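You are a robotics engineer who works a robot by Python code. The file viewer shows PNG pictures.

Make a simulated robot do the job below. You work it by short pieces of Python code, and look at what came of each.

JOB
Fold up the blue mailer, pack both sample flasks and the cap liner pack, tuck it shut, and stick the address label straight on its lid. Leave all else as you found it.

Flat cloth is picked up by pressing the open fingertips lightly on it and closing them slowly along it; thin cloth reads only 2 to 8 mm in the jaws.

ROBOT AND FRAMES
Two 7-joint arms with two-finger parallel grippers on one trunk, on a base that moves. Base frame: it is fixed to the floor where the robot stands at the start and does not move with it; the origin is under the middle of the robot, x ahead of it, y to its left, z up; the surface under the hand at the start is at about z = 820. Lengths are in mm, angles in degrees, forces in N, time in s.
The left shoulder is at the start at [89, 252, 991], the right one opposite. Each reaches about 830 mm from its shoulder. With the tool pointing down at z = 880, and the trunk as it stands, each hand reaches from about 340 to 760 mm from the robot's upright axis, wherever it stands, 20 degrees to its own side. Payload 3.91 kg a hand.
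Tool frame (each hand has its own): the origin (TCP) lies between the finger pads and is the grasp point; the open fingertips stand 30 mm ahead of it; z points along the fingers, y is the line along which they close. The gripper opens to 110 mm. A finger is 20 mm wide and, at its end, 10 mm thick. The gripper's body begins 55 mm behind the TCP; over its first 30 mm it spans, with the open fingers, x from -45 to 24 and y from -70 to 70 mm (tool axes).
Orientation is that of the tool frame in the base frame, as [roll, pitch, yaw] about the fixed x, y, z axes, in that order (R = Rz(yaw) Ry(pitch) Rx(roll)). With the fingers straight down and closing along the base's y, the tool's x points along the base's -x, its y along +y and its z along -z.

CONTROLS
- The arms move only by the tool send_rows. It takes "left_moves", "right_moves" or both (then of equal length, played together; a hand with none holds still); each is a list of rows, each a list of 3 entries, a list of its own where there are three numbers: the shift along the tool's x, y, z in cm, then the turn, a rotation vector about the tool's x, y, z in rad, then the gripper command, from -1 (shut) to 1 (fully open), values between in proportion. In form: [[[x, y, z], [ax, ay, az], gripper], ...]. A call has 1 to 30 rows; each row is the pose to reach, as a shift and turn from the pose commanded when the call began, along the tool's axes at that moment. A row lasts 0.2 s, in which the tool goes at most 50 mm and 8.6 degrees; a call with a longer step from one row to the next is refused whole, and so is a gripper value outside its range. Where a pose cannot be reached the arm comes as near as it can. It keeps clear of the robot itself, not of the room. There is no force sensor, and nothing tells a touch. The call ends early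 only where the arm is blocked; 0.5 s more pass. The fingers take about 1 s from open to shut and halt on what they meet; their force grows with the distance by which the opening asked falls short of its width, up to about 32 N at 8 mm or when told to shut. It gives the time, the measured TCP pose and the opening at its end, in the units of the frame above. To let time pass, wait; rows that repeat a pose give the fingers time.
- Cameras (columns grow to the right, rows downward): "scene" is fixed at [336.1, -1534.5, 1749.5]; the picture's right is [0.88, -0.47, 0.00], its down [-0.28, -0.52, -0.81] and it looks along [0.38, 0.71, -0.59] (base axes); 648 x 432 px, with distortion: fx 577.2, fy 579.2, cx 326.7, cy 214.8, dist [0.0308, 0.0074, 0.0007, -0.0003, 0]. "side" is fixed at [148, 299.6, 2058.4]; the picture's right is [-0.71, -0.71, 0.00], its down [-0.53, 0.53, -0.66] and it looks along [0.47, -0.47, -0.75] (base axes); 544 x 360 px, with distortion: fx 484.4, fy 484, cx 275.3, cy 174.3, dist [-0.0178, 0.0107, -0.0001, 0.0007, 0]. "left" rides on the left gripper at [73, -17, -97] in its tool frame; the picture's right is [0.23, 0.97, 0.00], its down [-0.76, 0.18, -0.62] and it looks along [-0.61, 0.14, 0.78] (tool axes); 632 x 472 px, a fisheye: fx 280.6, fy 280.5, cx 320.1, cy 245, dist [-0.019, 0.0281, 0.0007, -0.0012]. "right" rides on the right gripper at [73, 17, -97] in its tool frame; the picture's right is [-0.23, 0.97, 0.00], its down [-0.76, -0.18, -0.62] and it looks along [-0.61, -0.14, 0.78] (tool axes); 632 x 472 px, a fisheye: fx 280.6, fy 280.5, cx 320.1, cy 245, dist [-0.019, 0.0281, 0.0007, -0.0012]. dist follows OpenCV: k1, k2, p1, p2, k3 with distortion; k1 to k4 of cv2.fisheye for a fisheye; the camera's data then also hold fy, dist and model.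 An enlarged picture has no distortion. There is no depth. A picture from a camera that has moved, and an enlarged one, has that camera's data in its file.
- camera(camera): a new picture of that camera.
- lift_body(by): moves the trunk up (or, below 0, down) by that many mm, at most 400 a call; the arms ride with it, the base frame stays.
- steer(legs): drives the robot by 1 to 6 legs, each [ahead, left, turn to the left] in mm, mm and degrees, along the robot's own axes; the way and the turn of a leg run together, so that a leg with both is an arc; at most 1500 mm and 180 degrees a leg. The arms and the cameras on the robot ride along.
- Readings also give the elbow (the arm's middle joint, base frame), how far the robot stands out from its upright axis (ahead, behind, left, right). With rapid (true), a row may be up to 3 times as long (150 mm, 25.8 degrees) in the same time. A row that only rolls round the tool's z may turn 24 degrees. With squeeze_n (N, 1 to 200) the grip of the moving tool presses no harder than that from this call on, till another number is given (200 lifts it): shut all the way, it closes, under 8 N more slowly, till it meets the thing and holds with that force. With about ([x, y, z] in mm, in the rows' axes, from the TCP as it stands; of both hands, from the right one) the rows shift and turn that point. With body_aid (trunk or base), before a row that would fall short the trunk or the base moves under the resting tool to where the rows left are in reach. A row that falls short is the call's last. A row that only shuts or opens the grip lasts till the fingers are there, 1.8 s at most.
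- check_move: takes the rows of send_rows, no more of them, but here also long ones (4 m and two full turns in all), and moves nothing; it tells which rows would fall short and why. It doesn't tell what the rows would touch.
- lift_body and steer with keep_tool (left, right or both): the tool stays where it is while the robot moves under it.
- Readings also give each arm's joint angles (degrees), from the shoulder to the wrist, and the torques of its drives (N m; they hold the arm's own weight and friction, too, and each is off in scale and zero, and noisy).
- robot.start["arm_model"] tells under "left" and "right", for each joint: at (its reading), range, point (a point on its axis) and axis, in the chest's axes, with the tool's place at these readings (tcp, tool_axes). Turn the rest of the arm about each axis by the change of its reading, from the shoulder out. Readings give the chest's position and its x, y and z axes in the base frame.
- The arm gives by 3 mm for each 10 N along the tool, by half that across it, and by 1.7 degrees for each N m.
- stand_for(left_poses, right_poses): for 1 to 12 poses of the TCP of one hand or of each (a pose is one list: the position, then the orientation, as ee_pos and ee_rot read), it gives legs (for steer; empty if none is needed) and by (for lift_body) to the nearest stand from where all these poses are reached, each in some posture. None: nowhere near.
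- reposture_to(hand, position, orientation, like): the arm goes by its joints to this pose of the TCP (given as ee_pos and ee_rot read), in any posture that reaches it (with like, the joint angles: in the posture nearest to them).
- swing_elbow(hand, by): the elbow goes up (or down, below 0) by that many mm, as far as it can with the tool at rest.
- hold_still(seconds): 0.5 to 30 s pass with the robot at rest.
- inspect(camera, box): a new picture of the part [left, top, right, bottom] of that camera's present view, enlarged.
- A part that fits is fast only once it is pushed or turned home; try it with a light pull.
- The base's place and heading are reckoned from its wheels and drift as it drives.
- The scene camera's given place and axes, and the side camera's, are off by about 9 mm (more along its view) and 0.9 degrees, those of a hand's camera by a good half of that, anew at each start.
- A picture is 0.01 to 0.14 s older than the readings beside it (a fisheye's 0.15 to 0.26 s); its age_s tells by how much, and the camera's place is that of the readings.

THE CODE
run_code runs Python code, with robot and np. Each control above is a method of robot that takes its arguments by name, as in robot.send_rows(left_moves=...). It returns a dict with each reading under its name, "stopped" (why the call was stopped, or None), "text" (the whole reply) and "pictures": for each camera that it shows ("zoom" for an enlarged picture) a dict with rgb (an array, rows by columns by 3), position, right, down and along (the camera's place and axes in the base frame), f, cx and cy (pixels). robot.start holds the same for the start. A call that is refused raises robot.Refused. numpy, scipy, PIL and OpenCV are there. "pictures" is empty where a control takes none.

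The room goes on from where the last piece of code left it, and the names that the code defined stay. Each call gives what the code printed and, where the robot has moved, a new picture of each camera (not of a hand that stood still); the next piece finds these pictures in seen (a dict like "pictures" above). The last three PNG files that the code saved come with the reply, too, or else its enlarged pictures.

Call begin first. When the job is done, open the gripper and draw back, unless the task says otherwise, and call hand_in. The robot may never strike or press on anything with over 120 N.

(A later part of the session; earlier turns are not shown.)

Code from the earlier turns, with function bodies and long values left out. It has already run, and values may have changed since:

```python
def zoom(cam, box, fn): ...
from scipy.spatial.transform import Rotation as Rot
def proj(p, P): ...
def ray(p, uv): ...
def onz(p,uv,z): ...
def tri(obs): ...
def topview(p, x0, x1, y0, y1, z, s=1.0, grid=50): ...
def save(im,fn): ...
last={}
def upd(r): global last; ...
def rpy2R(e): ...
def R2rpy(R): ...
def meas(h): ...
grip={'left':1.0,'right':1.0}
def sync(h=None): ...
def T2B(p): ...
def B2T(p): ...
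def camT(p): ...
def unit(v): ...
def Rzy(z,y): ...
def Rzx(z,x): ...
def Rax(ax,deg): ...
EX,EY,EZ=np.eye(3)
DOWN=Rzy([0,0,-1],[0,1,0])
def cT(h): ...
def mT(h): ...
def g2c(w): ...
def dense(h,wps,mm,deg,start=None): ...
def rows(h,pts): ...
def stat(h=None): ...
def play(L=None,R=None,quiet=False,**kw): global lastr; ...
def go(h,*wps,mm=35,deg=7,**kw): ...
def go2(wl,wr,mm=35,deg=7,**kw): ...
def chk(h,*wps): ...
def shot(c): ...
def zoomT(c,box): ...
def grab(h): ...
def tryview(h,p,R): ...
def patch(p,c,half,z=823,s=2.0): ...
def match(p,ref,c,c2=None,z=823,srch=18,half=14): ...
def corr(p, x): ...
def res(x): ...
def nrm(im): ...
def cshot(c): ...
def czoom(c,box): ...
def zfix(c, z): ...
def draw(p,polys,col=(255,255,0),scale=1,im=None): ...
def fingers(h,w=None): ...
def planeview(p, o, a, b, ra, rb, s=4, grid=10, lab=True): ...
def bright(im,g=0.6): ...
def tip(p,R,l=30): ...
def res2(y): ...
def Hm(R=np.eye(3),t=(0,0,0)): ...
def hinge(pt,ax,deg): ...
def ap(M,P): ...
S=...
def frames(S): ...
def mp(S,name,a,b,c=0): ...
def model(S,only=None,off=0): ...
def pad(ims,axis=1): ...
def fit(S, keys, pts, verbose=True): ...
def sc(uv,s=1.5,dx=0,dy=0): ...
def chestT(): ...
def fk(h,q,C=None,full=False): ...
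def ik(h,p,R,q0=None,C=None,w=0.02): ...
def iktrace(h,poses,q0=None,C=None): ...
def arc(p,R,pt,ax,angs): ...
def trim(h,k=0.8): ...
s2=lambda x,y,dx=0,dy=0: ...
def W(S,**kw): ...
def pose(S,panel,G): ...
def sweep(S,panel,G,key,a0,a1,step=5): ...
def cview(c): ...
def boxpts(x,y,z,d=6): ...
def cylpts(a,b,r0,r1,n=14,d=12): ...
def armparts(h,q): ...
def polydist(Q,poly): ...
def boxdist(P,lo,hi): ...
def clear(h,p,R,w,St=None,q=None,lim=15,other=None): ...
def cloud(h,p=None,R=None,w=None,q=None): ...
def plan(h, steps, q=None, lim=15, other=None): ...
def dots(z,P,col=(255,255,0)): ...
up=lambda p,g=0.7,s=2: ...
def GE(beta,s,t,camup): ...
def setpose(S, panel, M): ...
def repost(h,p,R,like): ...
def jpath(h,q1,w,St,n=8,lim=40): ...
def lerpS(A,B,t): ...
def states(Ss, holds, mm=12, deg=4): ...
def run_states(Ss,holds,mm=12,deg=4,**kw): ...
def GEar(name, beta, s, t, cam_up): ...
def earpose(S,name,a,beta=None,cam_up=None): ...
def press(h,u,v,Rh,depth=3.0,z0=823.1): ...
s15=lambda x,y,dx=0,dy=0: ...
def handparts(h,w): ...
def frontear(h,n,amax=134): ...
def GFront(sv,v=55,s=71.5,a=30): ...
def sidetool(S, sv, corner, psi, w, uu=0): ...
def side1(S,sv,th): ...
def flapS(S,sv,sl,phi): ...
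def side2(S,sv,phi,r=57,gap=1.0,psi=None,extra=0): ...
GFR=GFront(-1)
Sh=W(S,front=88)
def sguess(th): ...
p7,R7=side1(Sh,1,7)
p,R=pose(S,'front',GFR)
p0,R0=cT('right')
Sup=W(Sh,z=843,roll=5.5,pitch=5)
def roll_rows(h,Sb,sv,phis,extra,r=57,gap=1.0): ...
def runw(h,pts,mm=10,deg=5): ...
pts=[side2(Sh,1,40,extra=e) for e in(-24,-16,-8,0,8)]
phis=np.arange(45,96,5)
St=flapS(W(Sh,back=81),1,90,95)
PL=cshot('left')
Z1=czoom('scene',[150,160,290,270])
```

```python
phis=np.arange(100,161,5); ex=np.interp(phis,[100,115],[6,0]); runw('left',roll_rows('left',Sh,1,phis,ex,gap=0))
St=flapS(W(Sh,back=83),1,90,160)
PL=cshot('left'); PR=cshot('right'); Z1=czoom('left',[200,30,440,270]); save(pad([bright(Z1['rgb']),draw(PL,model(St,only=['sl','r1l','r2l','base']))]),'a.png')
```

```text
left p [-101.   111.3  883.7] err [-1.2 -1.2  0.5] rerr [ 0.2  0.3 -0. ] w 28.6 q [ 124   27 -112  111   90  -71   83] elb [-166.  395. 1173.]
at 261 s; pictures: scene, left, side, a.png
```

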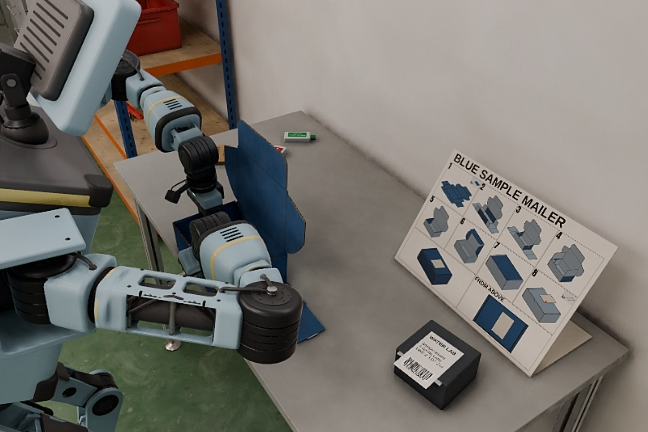

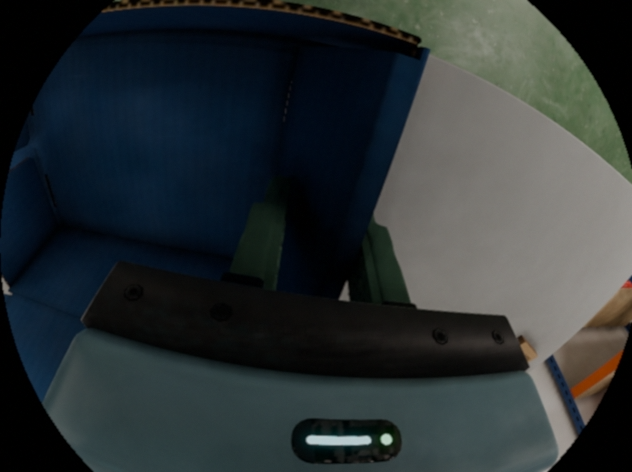

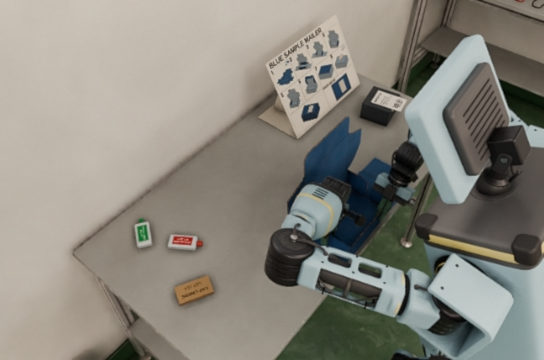

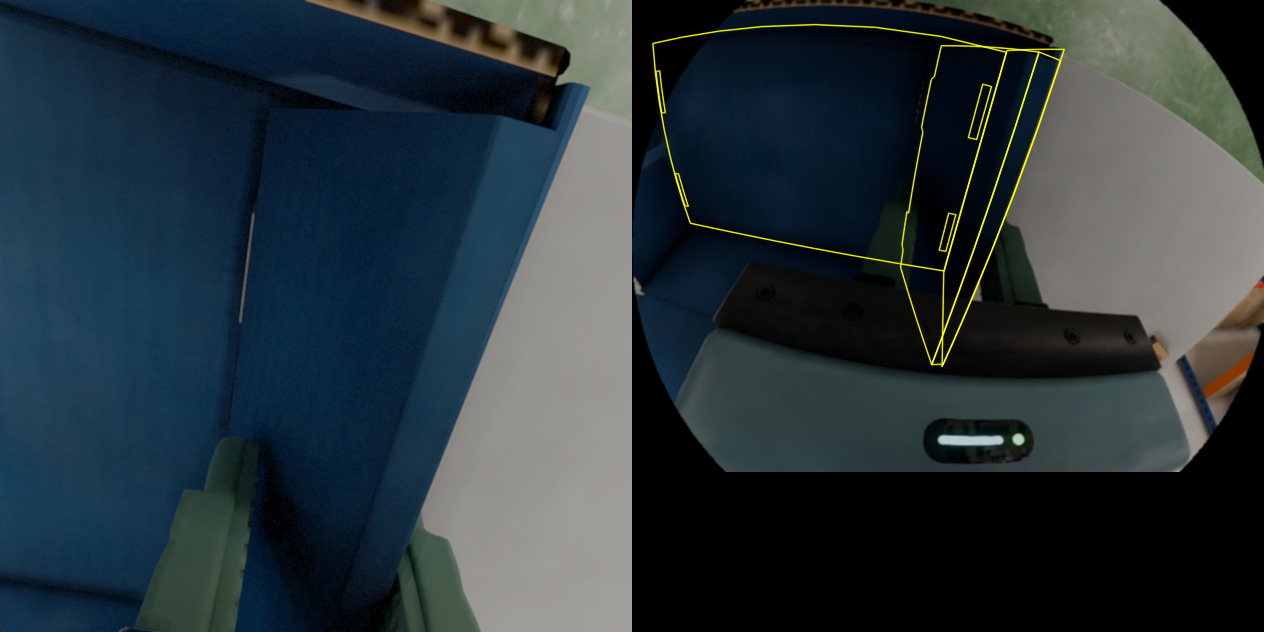

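```python
for phi in(165,170,175,180):
    p,R,w=side2(Sh,1,phi,gap=0); go('left',(p,R,w),mm=5,quiet=True); print(phi,round(w,1),last['left_grip_width'],mT('left')[0]-p)
go('left',(None,None,5)); 
PL=cshot('left'); Z1=czoom('left',[200,30,440,270]); save(pad([bright(Z1['rgb'],0.5),draw(PL,model(flapS(Sh,1,90,180),only=['sl','r1l','r2l','base']))]),'a.png')
```

```text
165 24.6 25.3 [-0.6 -0.9  1.8]
170 19.8 23.5 [-1.  -1.7  3.6]
175 15.0 22.1 [-1.2 -2.4  4.3]
180 10.0 20.8 [-0.9 -2.2  4.7]
left p [-100.7  120.   882.7] err [-0.8 -2.1  4.7] rerr [-1.6  0.1  0.1] w 20.8 q [ 123   30 -112  112   90  -70   82] elb [-169.  405. 1170.]
at 264 s; pictures: scene, left, side, a.png
```

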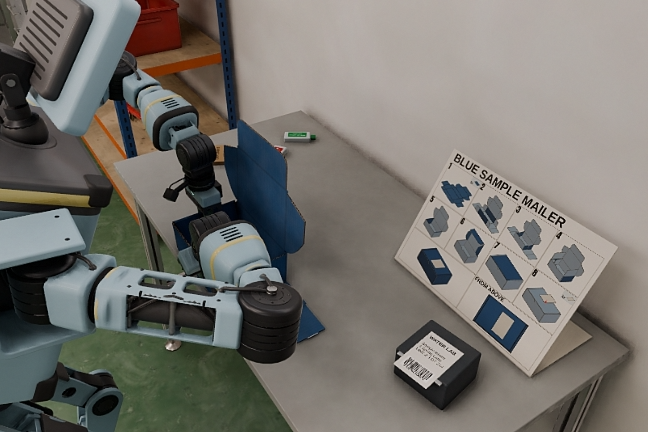

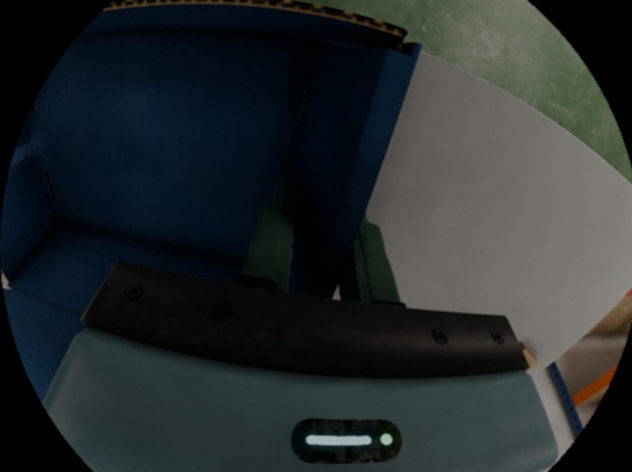

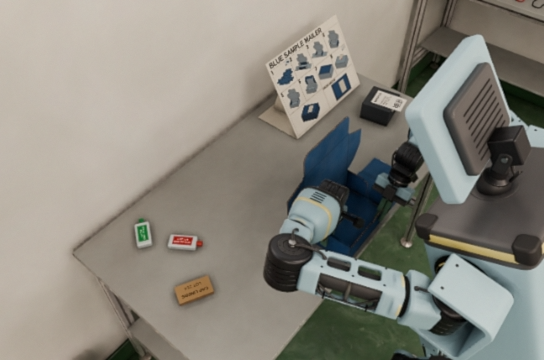

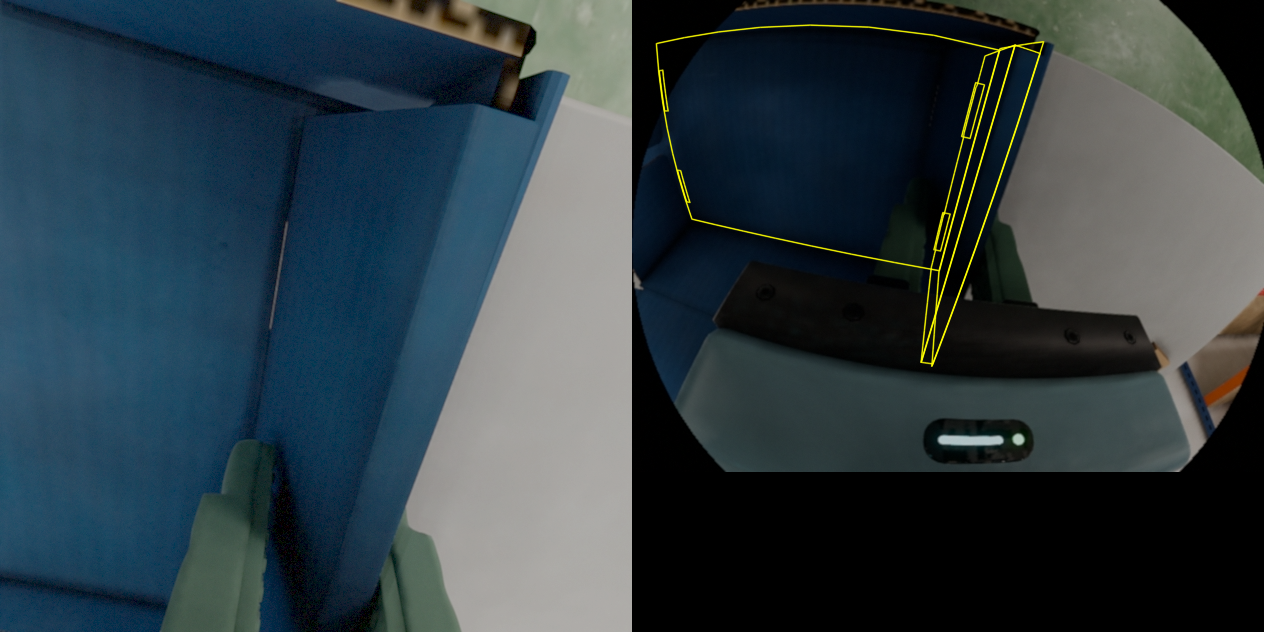

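```python
p,R=cT('left'); go('left',(p+[0,-2,5.5],R),mm=2)
p,R=cT('left'); piv=p+np.array([0,10,-30])
for a in(-2,-4,-6):
    (p1,R1),=arc(p,R,piv,EX,[a]); go('left',(p1,R1),quiet=True); print(a,last['left_grip_width'],mT('left')[0]-p1,np.degrees(Rot.from_matrix(mT('left')[1]@R1.T).as_rotvec()))
stat()
PL=cshot('left'); Z1=czoom('left',[200,30,440,270]); save(pad([bright(Z1['rgb'],0.5),draw(PL,model(flapS(Sh,1,90,180),only=['sl','r1l','r2l','base']))]),'a.png')
```

```text
left p [-100.5  119.7  884.6] err [-0.7 -0.4  1.1] rerr [-1.2  0.5  0.2] w 19.2 q [ 122   29 -112  111   90  -69   82] elb [-171.  406. 1176.]
-2 14.2 [-0.4 -0.7 -0.3] [-0.   0.5  0.1]
-4 12.0 [-0.3  1.4  0.6] [0.4 0.3 0.2]
-6 11.9 [-0.2  0.8  0.3] [1.7 0.5 0.1]
left p [-100.1  124.   884.7] err [-0.2  0.8  0.3] rerr [1.7 0.5 0.1] w 11.9 q [ 122   32 -111  112   89  -67   80] elb [-179.  419. 1171.]
right p [-182.5  -55.2  892.6] err [ 0.1  0.3 -0.4] rerr [-0.5 -0.   0.2] w 2.8 q [ 108   45 -101  131   75  -52   -3] elb [-229. -448. 1113.]
at 267 s; pictures: scene, left, side, a.png
```

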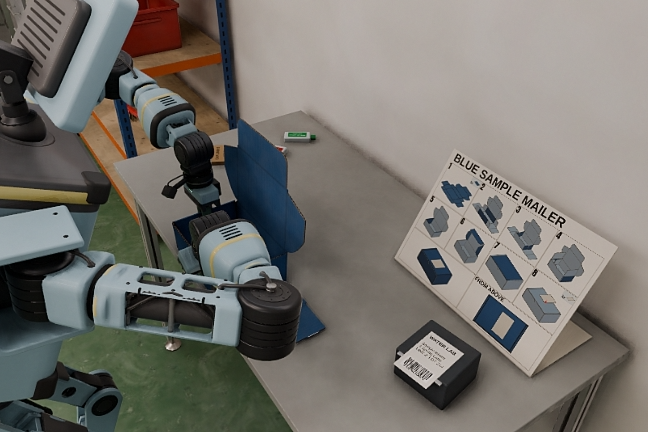

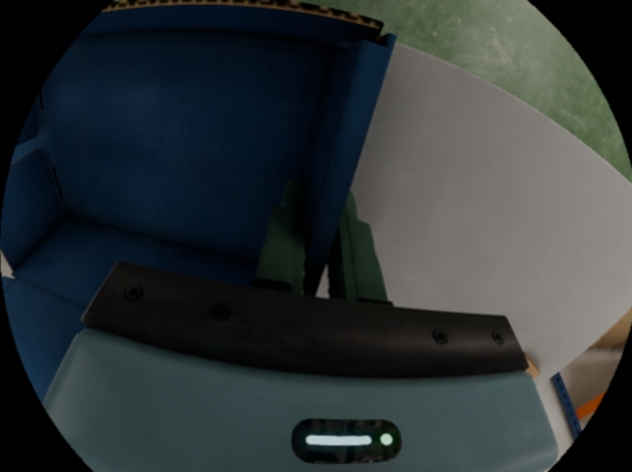

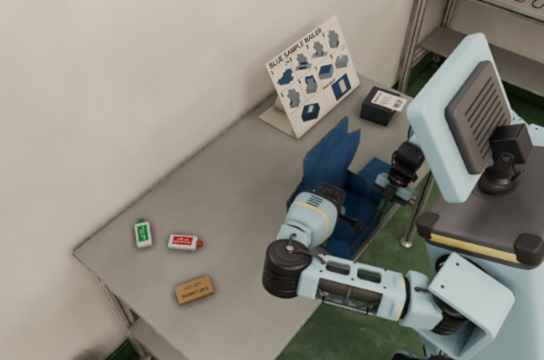

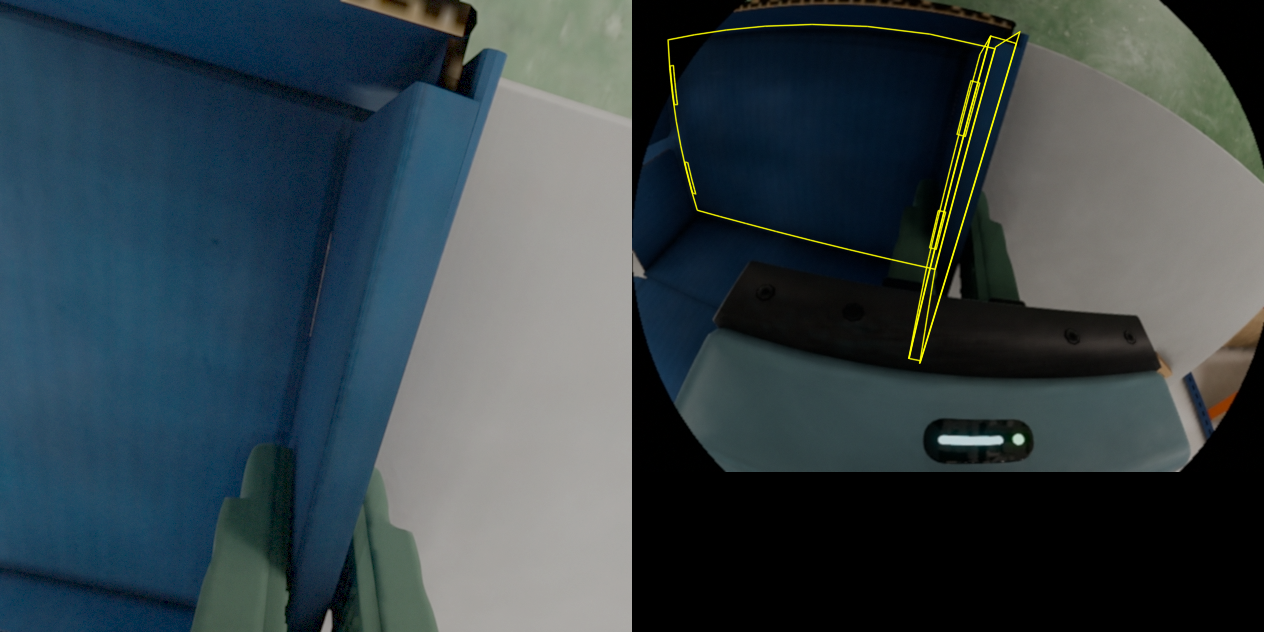

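```python
for a in(-4,-2,0,1.5,0):
    (p1,R1),=arc(p+[0,1.0,0],R,piv,EX,[a]); go('left',(p1,R1),quiet=True); print(a,last['left_grip_width'],mT('left')[0]-p1,np.degrees(Rot.from_matrix(mT('left')[1]@R1.T).as_rotvec()))
stat()
PL=cshot('left'); Z1=czoom('left',[240,30,420,210]); save(pad([bright(Z1['rgb'],0.5),draw(PL,model(flapS(Sh,1,90,180),only=['sl','r1l','r2l','base']))]),'a.png')
```

```text
-4 11.4 [-0.3  0.4  0.6] [0.5 0.3 0.1]
-2 10.0 [-0.2  1.3  0.9] [ 0.6  0.3 -0. ]
0 10.0 [ 0.   0.7 -0.3] [-0.5  0.3 -0.1]
1.5 9.9 [0.4 1.  0. ] [-1.3  0.3 -0. ]
0 9.2 [ 0.3  0.8 -0.4] [-0.   0.2 -0. ]
left p [-99.5 121.9 883.1] err [ 0.3  0.8 -0.4] rerr [-0.   0.2 -0. ] w 9.2 q [ 122   29 -112  111   89  -71   82] elb [-172.  403. 1173.]
right p [-182.4  -55.2  892.5] err [ 0.2  0.3 -0.5] rerr [-0.1 -0.1  0.1] w 2.8 q [ 108   45 -101  131   74  -51   -3] elb [-230. -452. 1113.]
at 270 s; pictures: scene, left, side, a.png
```

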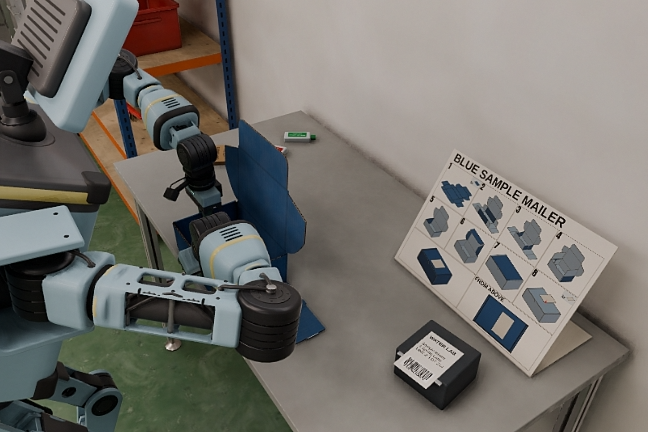

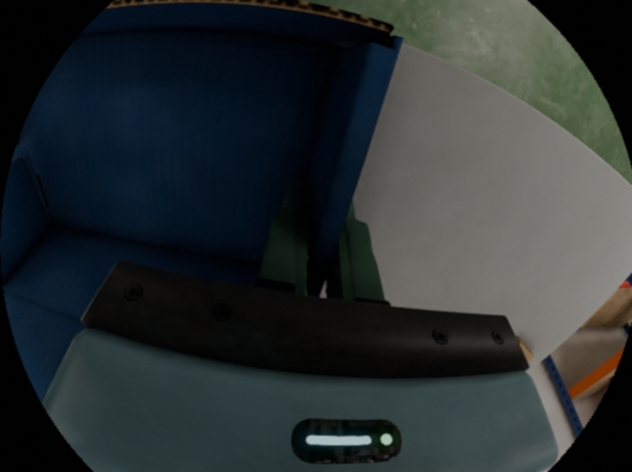

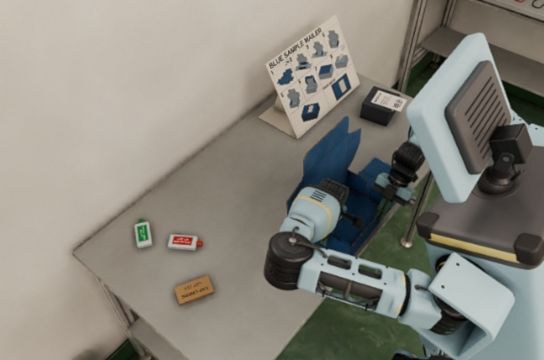

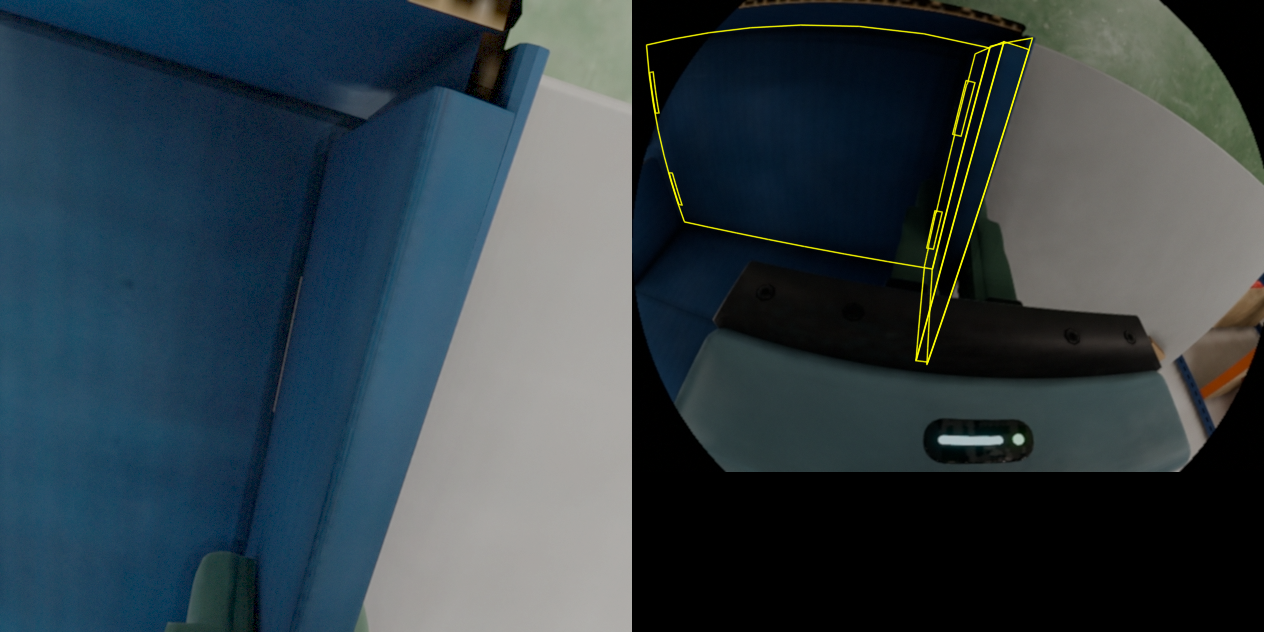

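```python
p,R=cT('left'); go('left',(p+[0,0,-4],R),mm=2); go('left',(p+[0,0,-0.5],R),mm=2)
go('left',(None,None,16),(None,None,16),(None,None,24)); robot.hold_still(seconds=1)
PL=cshot('left'); Z1=czoom('left',[240,30,420,210]); save(pad([bright(Z1['rgb'],0.5),draw(PL,model(flapS(Sh,1,90,180),only=['sl','r1l','r2l','base']))]),'a.png')
```

```text
left p [-99.5 121.9 882.8] err [0.3 0.8 3.3] rerr [ 0.3  0.2 -0.1] w 9.3 q [ 122   29 -112  111   89  -71   82] elb [-173.  402. 1175.]
left p [-100.6  122.6  884.1] err [-0.8  1.5  1.1] rerr [ 0.2  0.2 -0.1] w 9.3 q [ 122   29 -112  111   89  -71   82] elb [-170.  403. 1178.]
left p [-101.2  120.9  882.9] err [-1.4 -0.2 -0.1] rerr [ 0.2  0.2 -0.1] w 24.3 q [ 122   29 -112  111   89  -71   82] elb [-172.  403. 1176.]
at 273 s; pictures: scene, left, side, a.png
```

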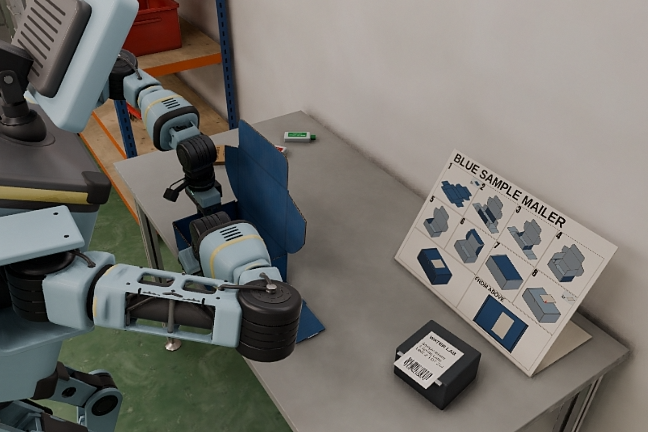

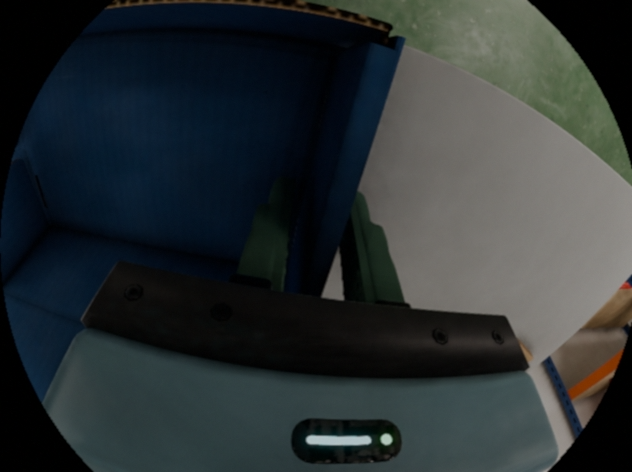

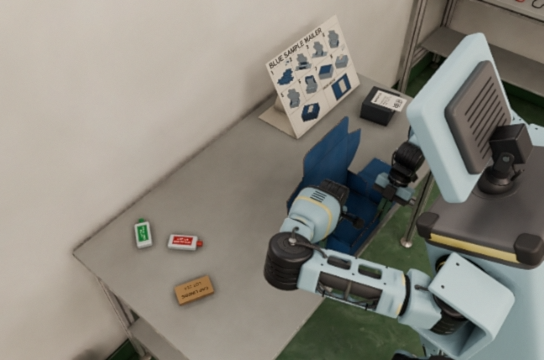

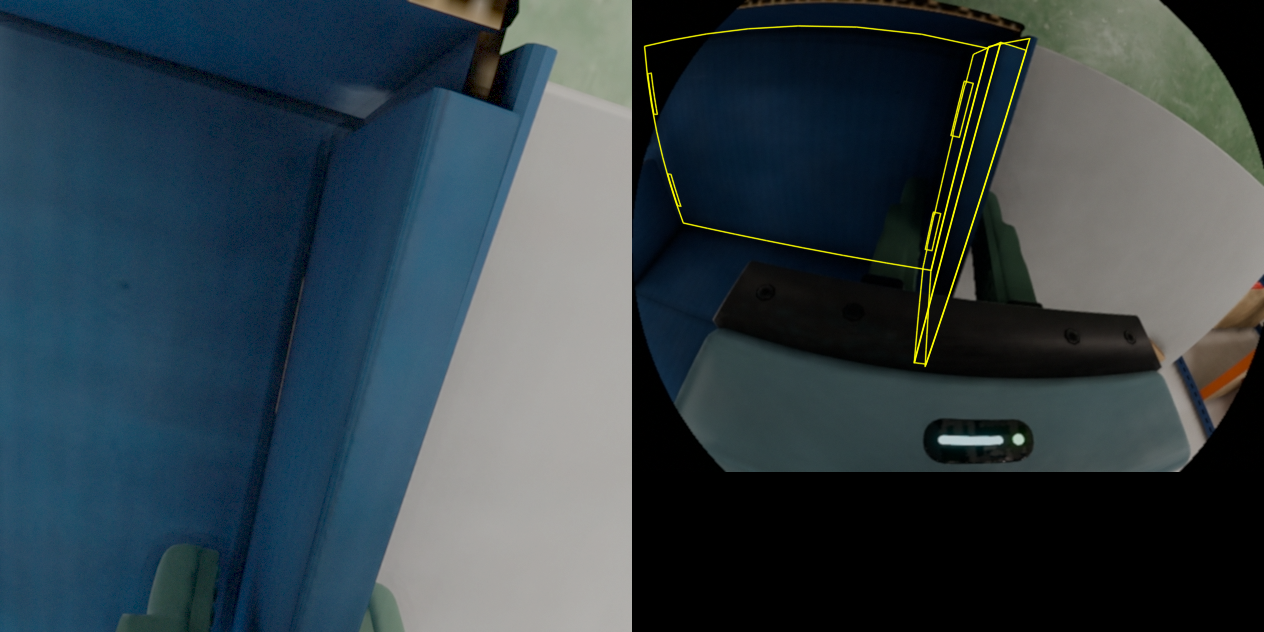

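```python
p,R=cT('left'); go('left',(p+[0,0,90],R))
S=flapS(W(S,front=87,back=86.5),1,89,180)
go('right',(None,None,40)); p,R=cT('right'); go('right',(p-R[:,2]*80,R),(p-R[:,2]*80+[50,-40,10],Rax(EX,5)@R,110))
PR=cshot('right'); uv=proj(PR,mp(S,'base',0,120,20)); print(uv)
Z1=czoom('right',[uv[0]-70,uv[1]-70,uv[0]+70,uv[1]+70]); Z2=czoom('scene',[165,180,265,260])
save(pad([bright(Z1['rgb'],0.55),bright(Z2['rgb'],0.55)]),'a.png')
```

```text
left p [-100.5  121.3  973.5] err [-0.6  0.2  0.5] rerr [ 0.2  0.2 -0. ] w 24.3 q [ 132   31 -106  113  100  -78   80] elb [-184.  412. 1222.]
right p [-182.4  -55.   892.4] err [ 0.2  0.5 -0.6] rerr [-0.1 -0.1  0.2] w 39.5 q [ 109   45 -101  132   75  -52   -3] elb [-229. -451. 1109.]
right p [-133.2 -135.   971.3] err [ 1.6  0.5 -0.9] rerr [-0.2 -0.2  0.1] w 109.9 q [114  61 -92 127 102 -56 -30] elb [-295. -512. 1143.]
[316.2 212.6]
at 276 s; pictures: scene, right, left, side, a.png
```

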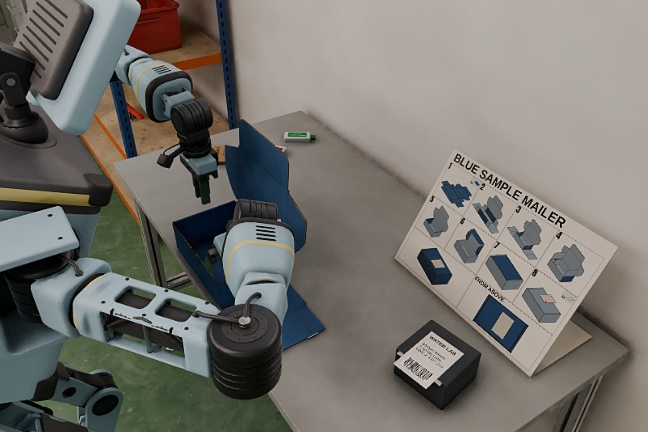

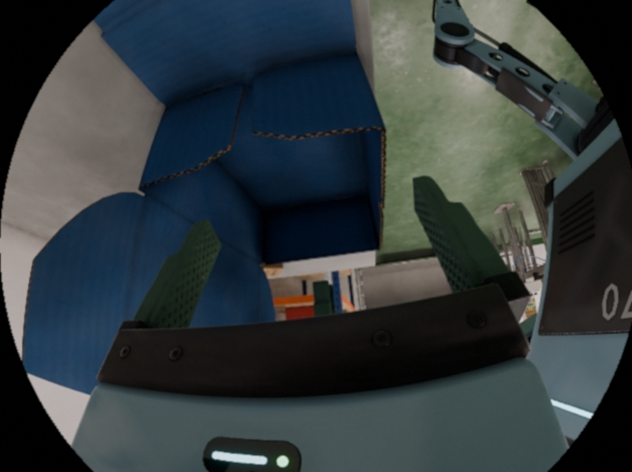

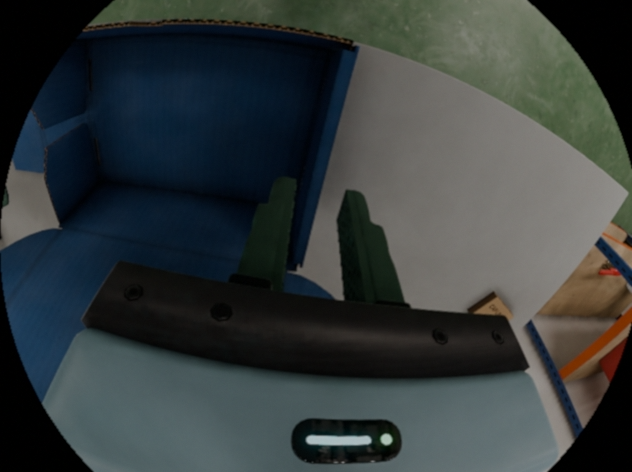

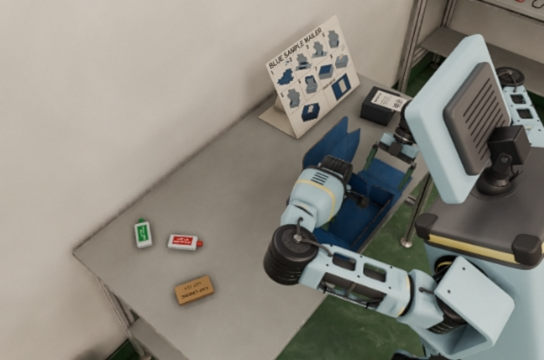

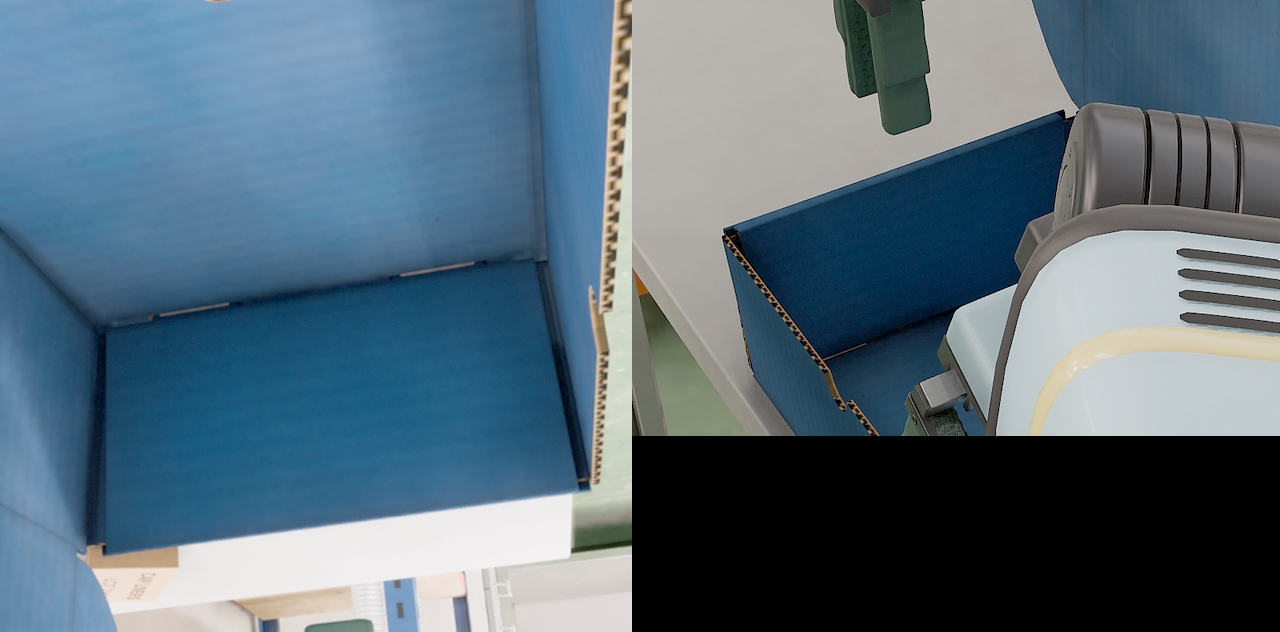

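```python
p,R=cT('left'); go('left',(None,None,0)); 
go('left',([-99,115,945],DOWN),quiet=True); trim('left'); go('left',([-99,115,933],DOWN),mm=3); print('ridge top',mT('left')[0][2]-30)
go('left',([-99,115,985],DOWN),quiet=True)
Sh=W(S,front=88)
p7,R7=side1(Sh,-1,7); p0,R0=cT('right')
plan('right',[(p7+[0,-40,120],R7,0,S),(p7+[0,-35,10],R7,0,S)],q=[100,70,-90,110,100,-50,50],lim=25)
go('right',([-130,-260,1000],Rax(EZ,-45)@R0,0),(p7+[0,-40,120],R7),(p7+[0,-35,10],R7),quiet=True); trim('right')
GFL=GFront(1)
p,R=pose(S,'front',GFL)
go('left',(p-R[:,2]*95,R,35),(p-R[:,2]*50,R),quiet=True); trim('left')
PL=cshot('left'); PR=cshot('right'); save(pad([draw(PL,model(S)),draw(PR,model(S))]),'a.png'); stat()
```

```text
left p [-100.6  121.5  973.1] err [-0.8  0.4  0.1] rerr [ 0.2  0.2 -0.1] w 0.1 q [ 132   31 -106  113  100  -78   80] elb [-179.  414. 1221.]
left p [-98.  113.2 935.1] err [ 1.  -1.8  2.1] rerr [-0.2 -0.1  0.1] w 0.1 q [ 129   29 -109  112   96  -74   81] elb [-174.  406. 1202.]
ridge top 905.1000000000003
[ -97 -342  974] q [102  79 -81 100 131 -73  11]  
[ -97 -337  864] q [ 91  75 -86  95 130 -62   0]  fingers/table:16
left p [-188.2   79.3  934.9] err [-0.2 -0.  -0.2] rerr [ 0.1  0.  -0. ] w 35.1 q [ 119   44 -105  135   78  -50    4] elb [-211.  476. 1162.]
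right p [ -96.3 -336.7  863.7] err [0.1 0.2 0.1] rerr [-0.1  0.2 -0. ] w 0.0 q [101  74 -99  95 133 -60  -2] elb [-369. -547. 1119.]
at 288 s; pictures: scene, right, left, side, a.png
```

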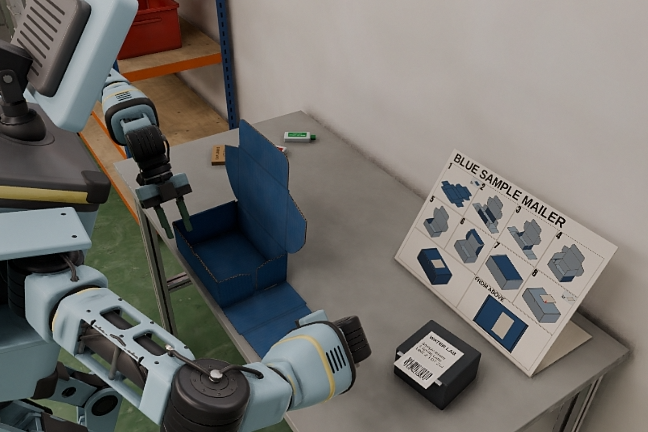

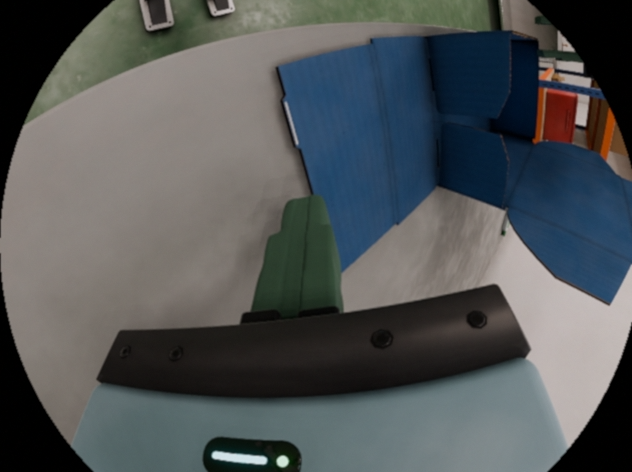

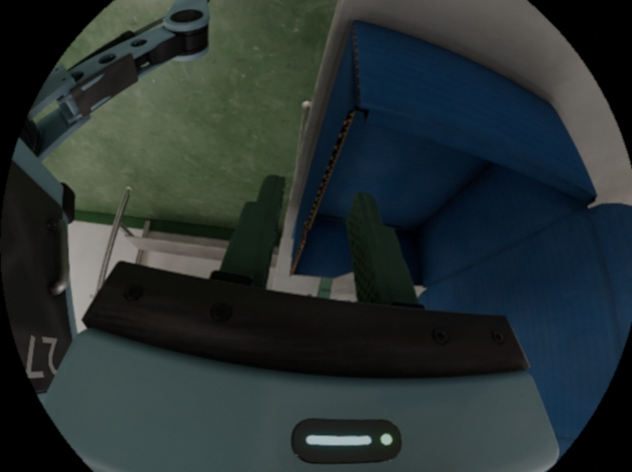

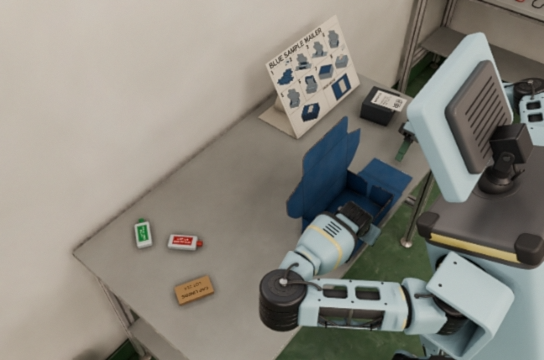

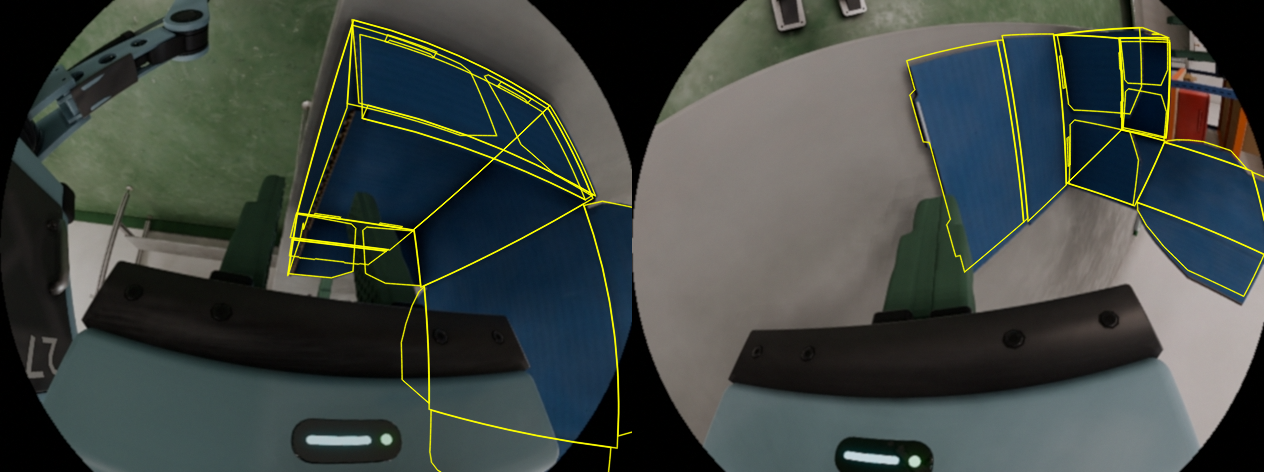

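```python
go('left',(p,R),mm=15); go('left',(None,None,0))
Sup=W(Sh,z=842,roll=-5.5,pitch=4)
run_states([S,Sh,Sup],{'left':('front',GFL)})
PR=cshot('right'); a=draw(PR,model(Sup))
go('right',(p7,R7),side1(Sh,-1,12),mm=12)
run_states([Sup,Sh],{'left':('front',GFL)})
go('right',*[side1(Sh,-1,t) for t in np.arange(15,61,4)])
PR=cshot('right'); b=draw(PR,model(flapS(Sh,-1,43,36)))
save(pad([a,b]),'a.png')
```

```text
left p [-183.8   54.1  894.3] err [ 0.8 -0.4  1.4] rerr [-0.4 -0.  -0.1] w 35.1 q [ 112   38 -106  131   69  -48    8] elb [-196.  450. 1130.]
left p [-184.8   53.7  893.9] err [-0.1 -0.8  1. ] rerr [-0.4  0.1 -0. ] w 2.5 q [ 112   38 -106  131   69  -48    8] elb [-197.  451. 1128.]
left p [-177.6   61.7  916.2] err [1.  0.5 2.6] rerr [ 0.1 -0.1  0.2] w 2.5 q [ 114   42 -105  130   81  -43   -1] elb [-208.  469. 1135.]
right p [ -95.5 -299.3  866.8] err [ 1.4 -0.5  0.3] rerr [-0.2  0.1 -0. ] w 0.0 q [100  72 -98 100 130 -55   4] elb [-357. -543. 1116.]
left p [-181.2   54.9  894.9] err [2.2 0.4 1.9] rerr [-0.5 -0.3  0.2] w 2.5 q [ 113   38 -107  130   70  -47    7] elb [-195.  449. 1131.]
right p [ -96.6 -225.3  960.5] err [ 0.8 -2.1  0.6] rerr [-0.3  0.1 -0. ] w 0.0 q [117  68 -98 114 116 -60  36] elb [-329. -532. 1149.]
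at 296 s; pictures: scene, right, left, side, a.png
```

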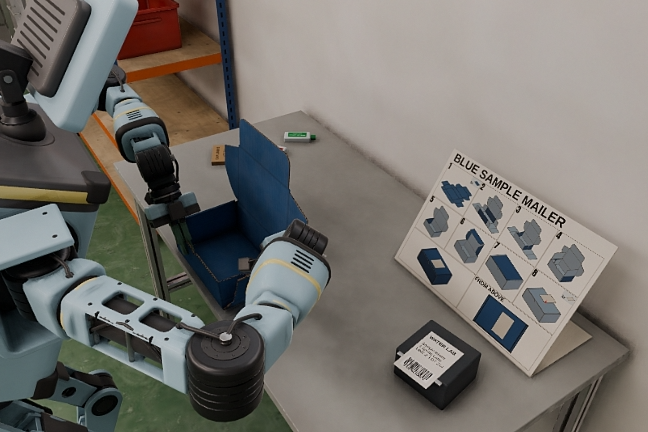

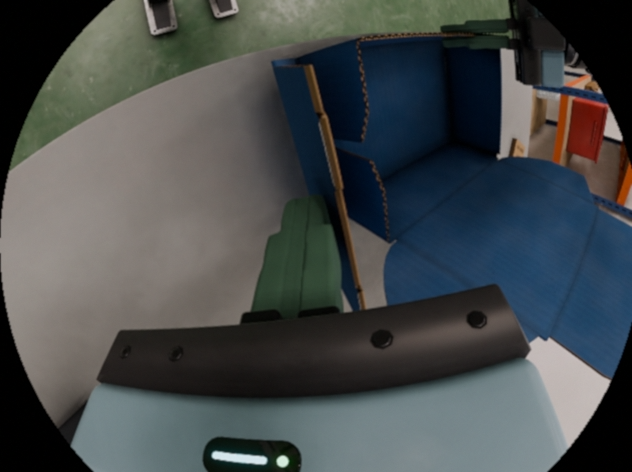

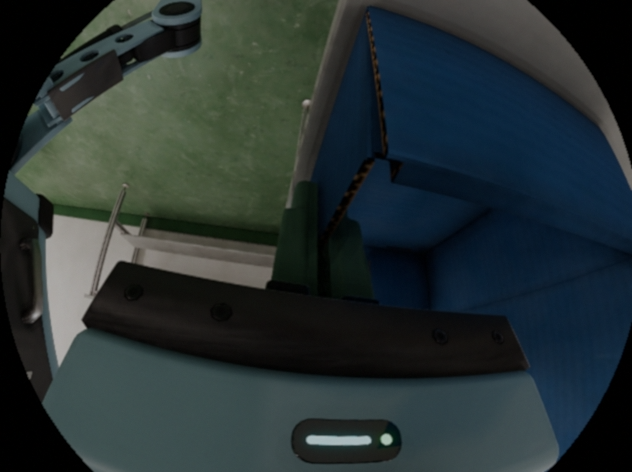

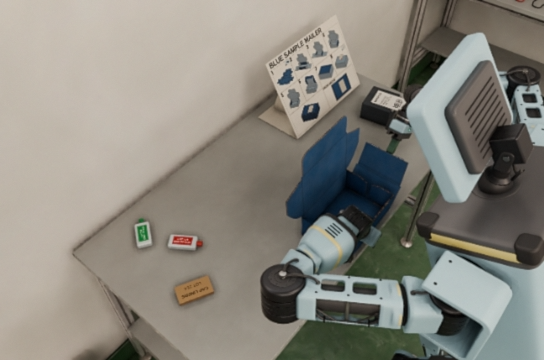

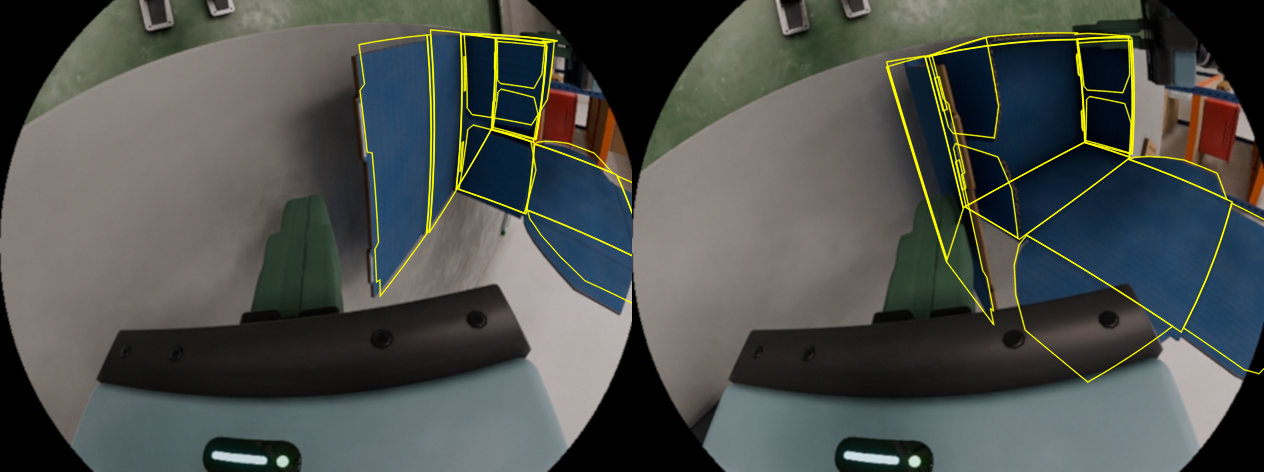

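```python
p,R=cT('left'); go('left',(p+[-1.5,0,-1.5],R))
go('right',*[side1(Sh,-1,t) for t in np.linspace(63,104,11)])
runw('right',[side2(Sh,-1,40,extra=e) for e in(-24,-16,-8,0,8)])
phis=np.arange(45,96,5); runw('right',roll_rows('right',Sh,-1,phis,[10]*len(phis)))
PR=cshot('right'); a=draw(PR,model(flapS(Sh,-1,90,95),only=['sr','r1r','r2r']))
save(a,'a.png')
```

```text
left p [-183.3   54.3  893.6] err [ 1.6 -0.2  2.1] rerr [-0.5 -0.4  0.5] w 2.5 q [ 113   38 -107  131   70  -48    8] elb [-197.  450. 1129.]
right p [ -97.5 -107.   984.3] err [ 0.7 -0.4 -0.8] rerr [-0.1 -0.1  0.2] w 0.0 q [ 127   39 -100  115  100  -74   73] elb [-210. -424. 1204.]
right p [ -97.7 -121.8  981.3] err [0.4 0.  0.7] rerr [ 0.  -0.2  0.2] w 38.8 q [ 127   42 -100  116   99  -74   72] elb [-219. -437. 1198.]
right p [ -99.3 -107.1  925. ] err [-1.1 -0.5 -0.9] rerr [ 0.1 -0.1 -0. ] w 73.9 q [ 121   41 -105  116   94  -64   71] elb [-214. -433. 1171.]
at 303 s; pictures: scene, right, side, a.png
```

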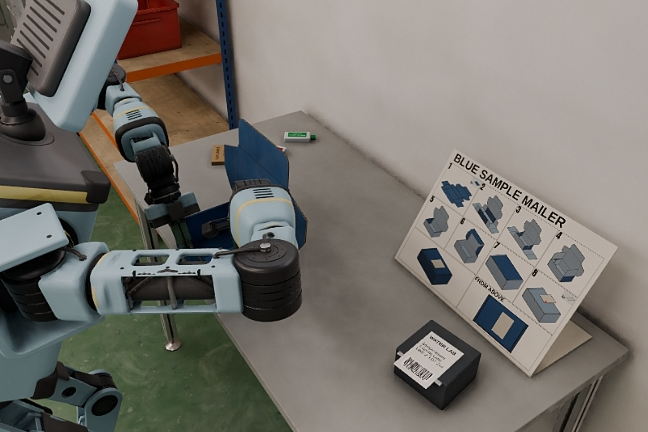

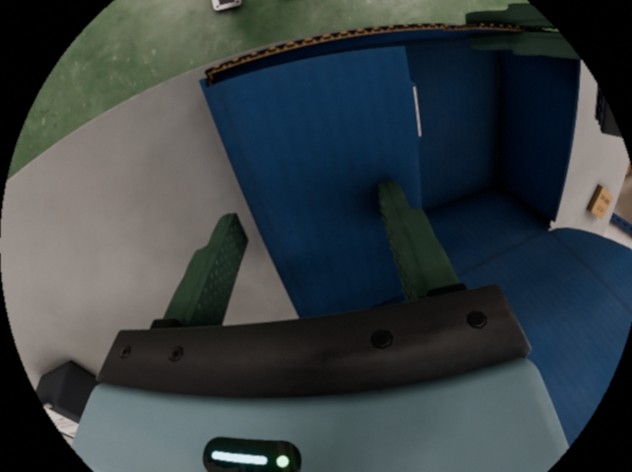

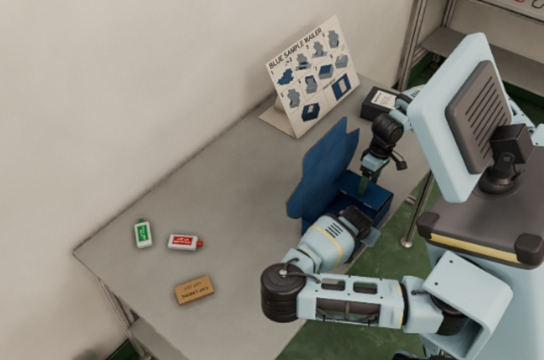

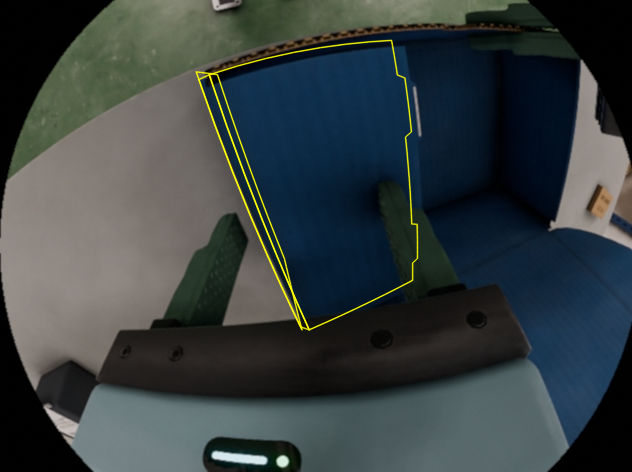

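```python
phis=np.arange(100,161,5); ex=np.interp(phis,[100,115],[6,0]); runw('right',roll_rows('right',Sh,-1,phis,ex,gap=0,r=59))
p,R=cT('right'); z0=p[2]
pf=mp(Sh,'base',0,-121.5); pf[2]=z0+1
w0=(grip['right']+1)*55
for w,a in((23,0),(18,1),(13,2.5),(5,4)):
    pp=pf+np.array([0,max(w-10,0)/2,0]); (p1,R1),=arc(pp,R,pp+[0,-w/2,-30],EX,[a])
    go('right',(p1,R1,w),(p1,R1,w),quiet=True); print(w,a,last['right_grip_width'],mT('right')[0]-p1,np.degrees(Rot.from_matrix(mT('right')[1]@R1.T).as_rotvec()))
PR=cshot('right'); Z1=czoom('right',[190,30,400,240]); save(pad([bright(Z1['rgb'],0.5),draw(PR,model(flapS(Sh,-1,90,180),only=['sr','r1r','r2r','base']))]),'a.png')
```

```text
right p [ -98.  -112.4  881.7] err [ 0.2 -0.5  0.4] rerr [-0.1 -0.   0.3] w 30.3 q [ 120   32 -111  111   87  -72   78] elb [-186. -391. 1169.]
23 0 25.6 [0.9 0.8 0. ] [0.2 0.  0.3]
18 1 21.3 [0.3 0.8 1.3] [0.3 0.  0.4]
13 2.5 17.7 [-0.3  1.   1.4] [0.5 0.  0.4]
5 4 14.7 [0.  1.7 0.8] [0.2 0.  0.3]
at 309 s; pictures: scene, right, side, a.png
```

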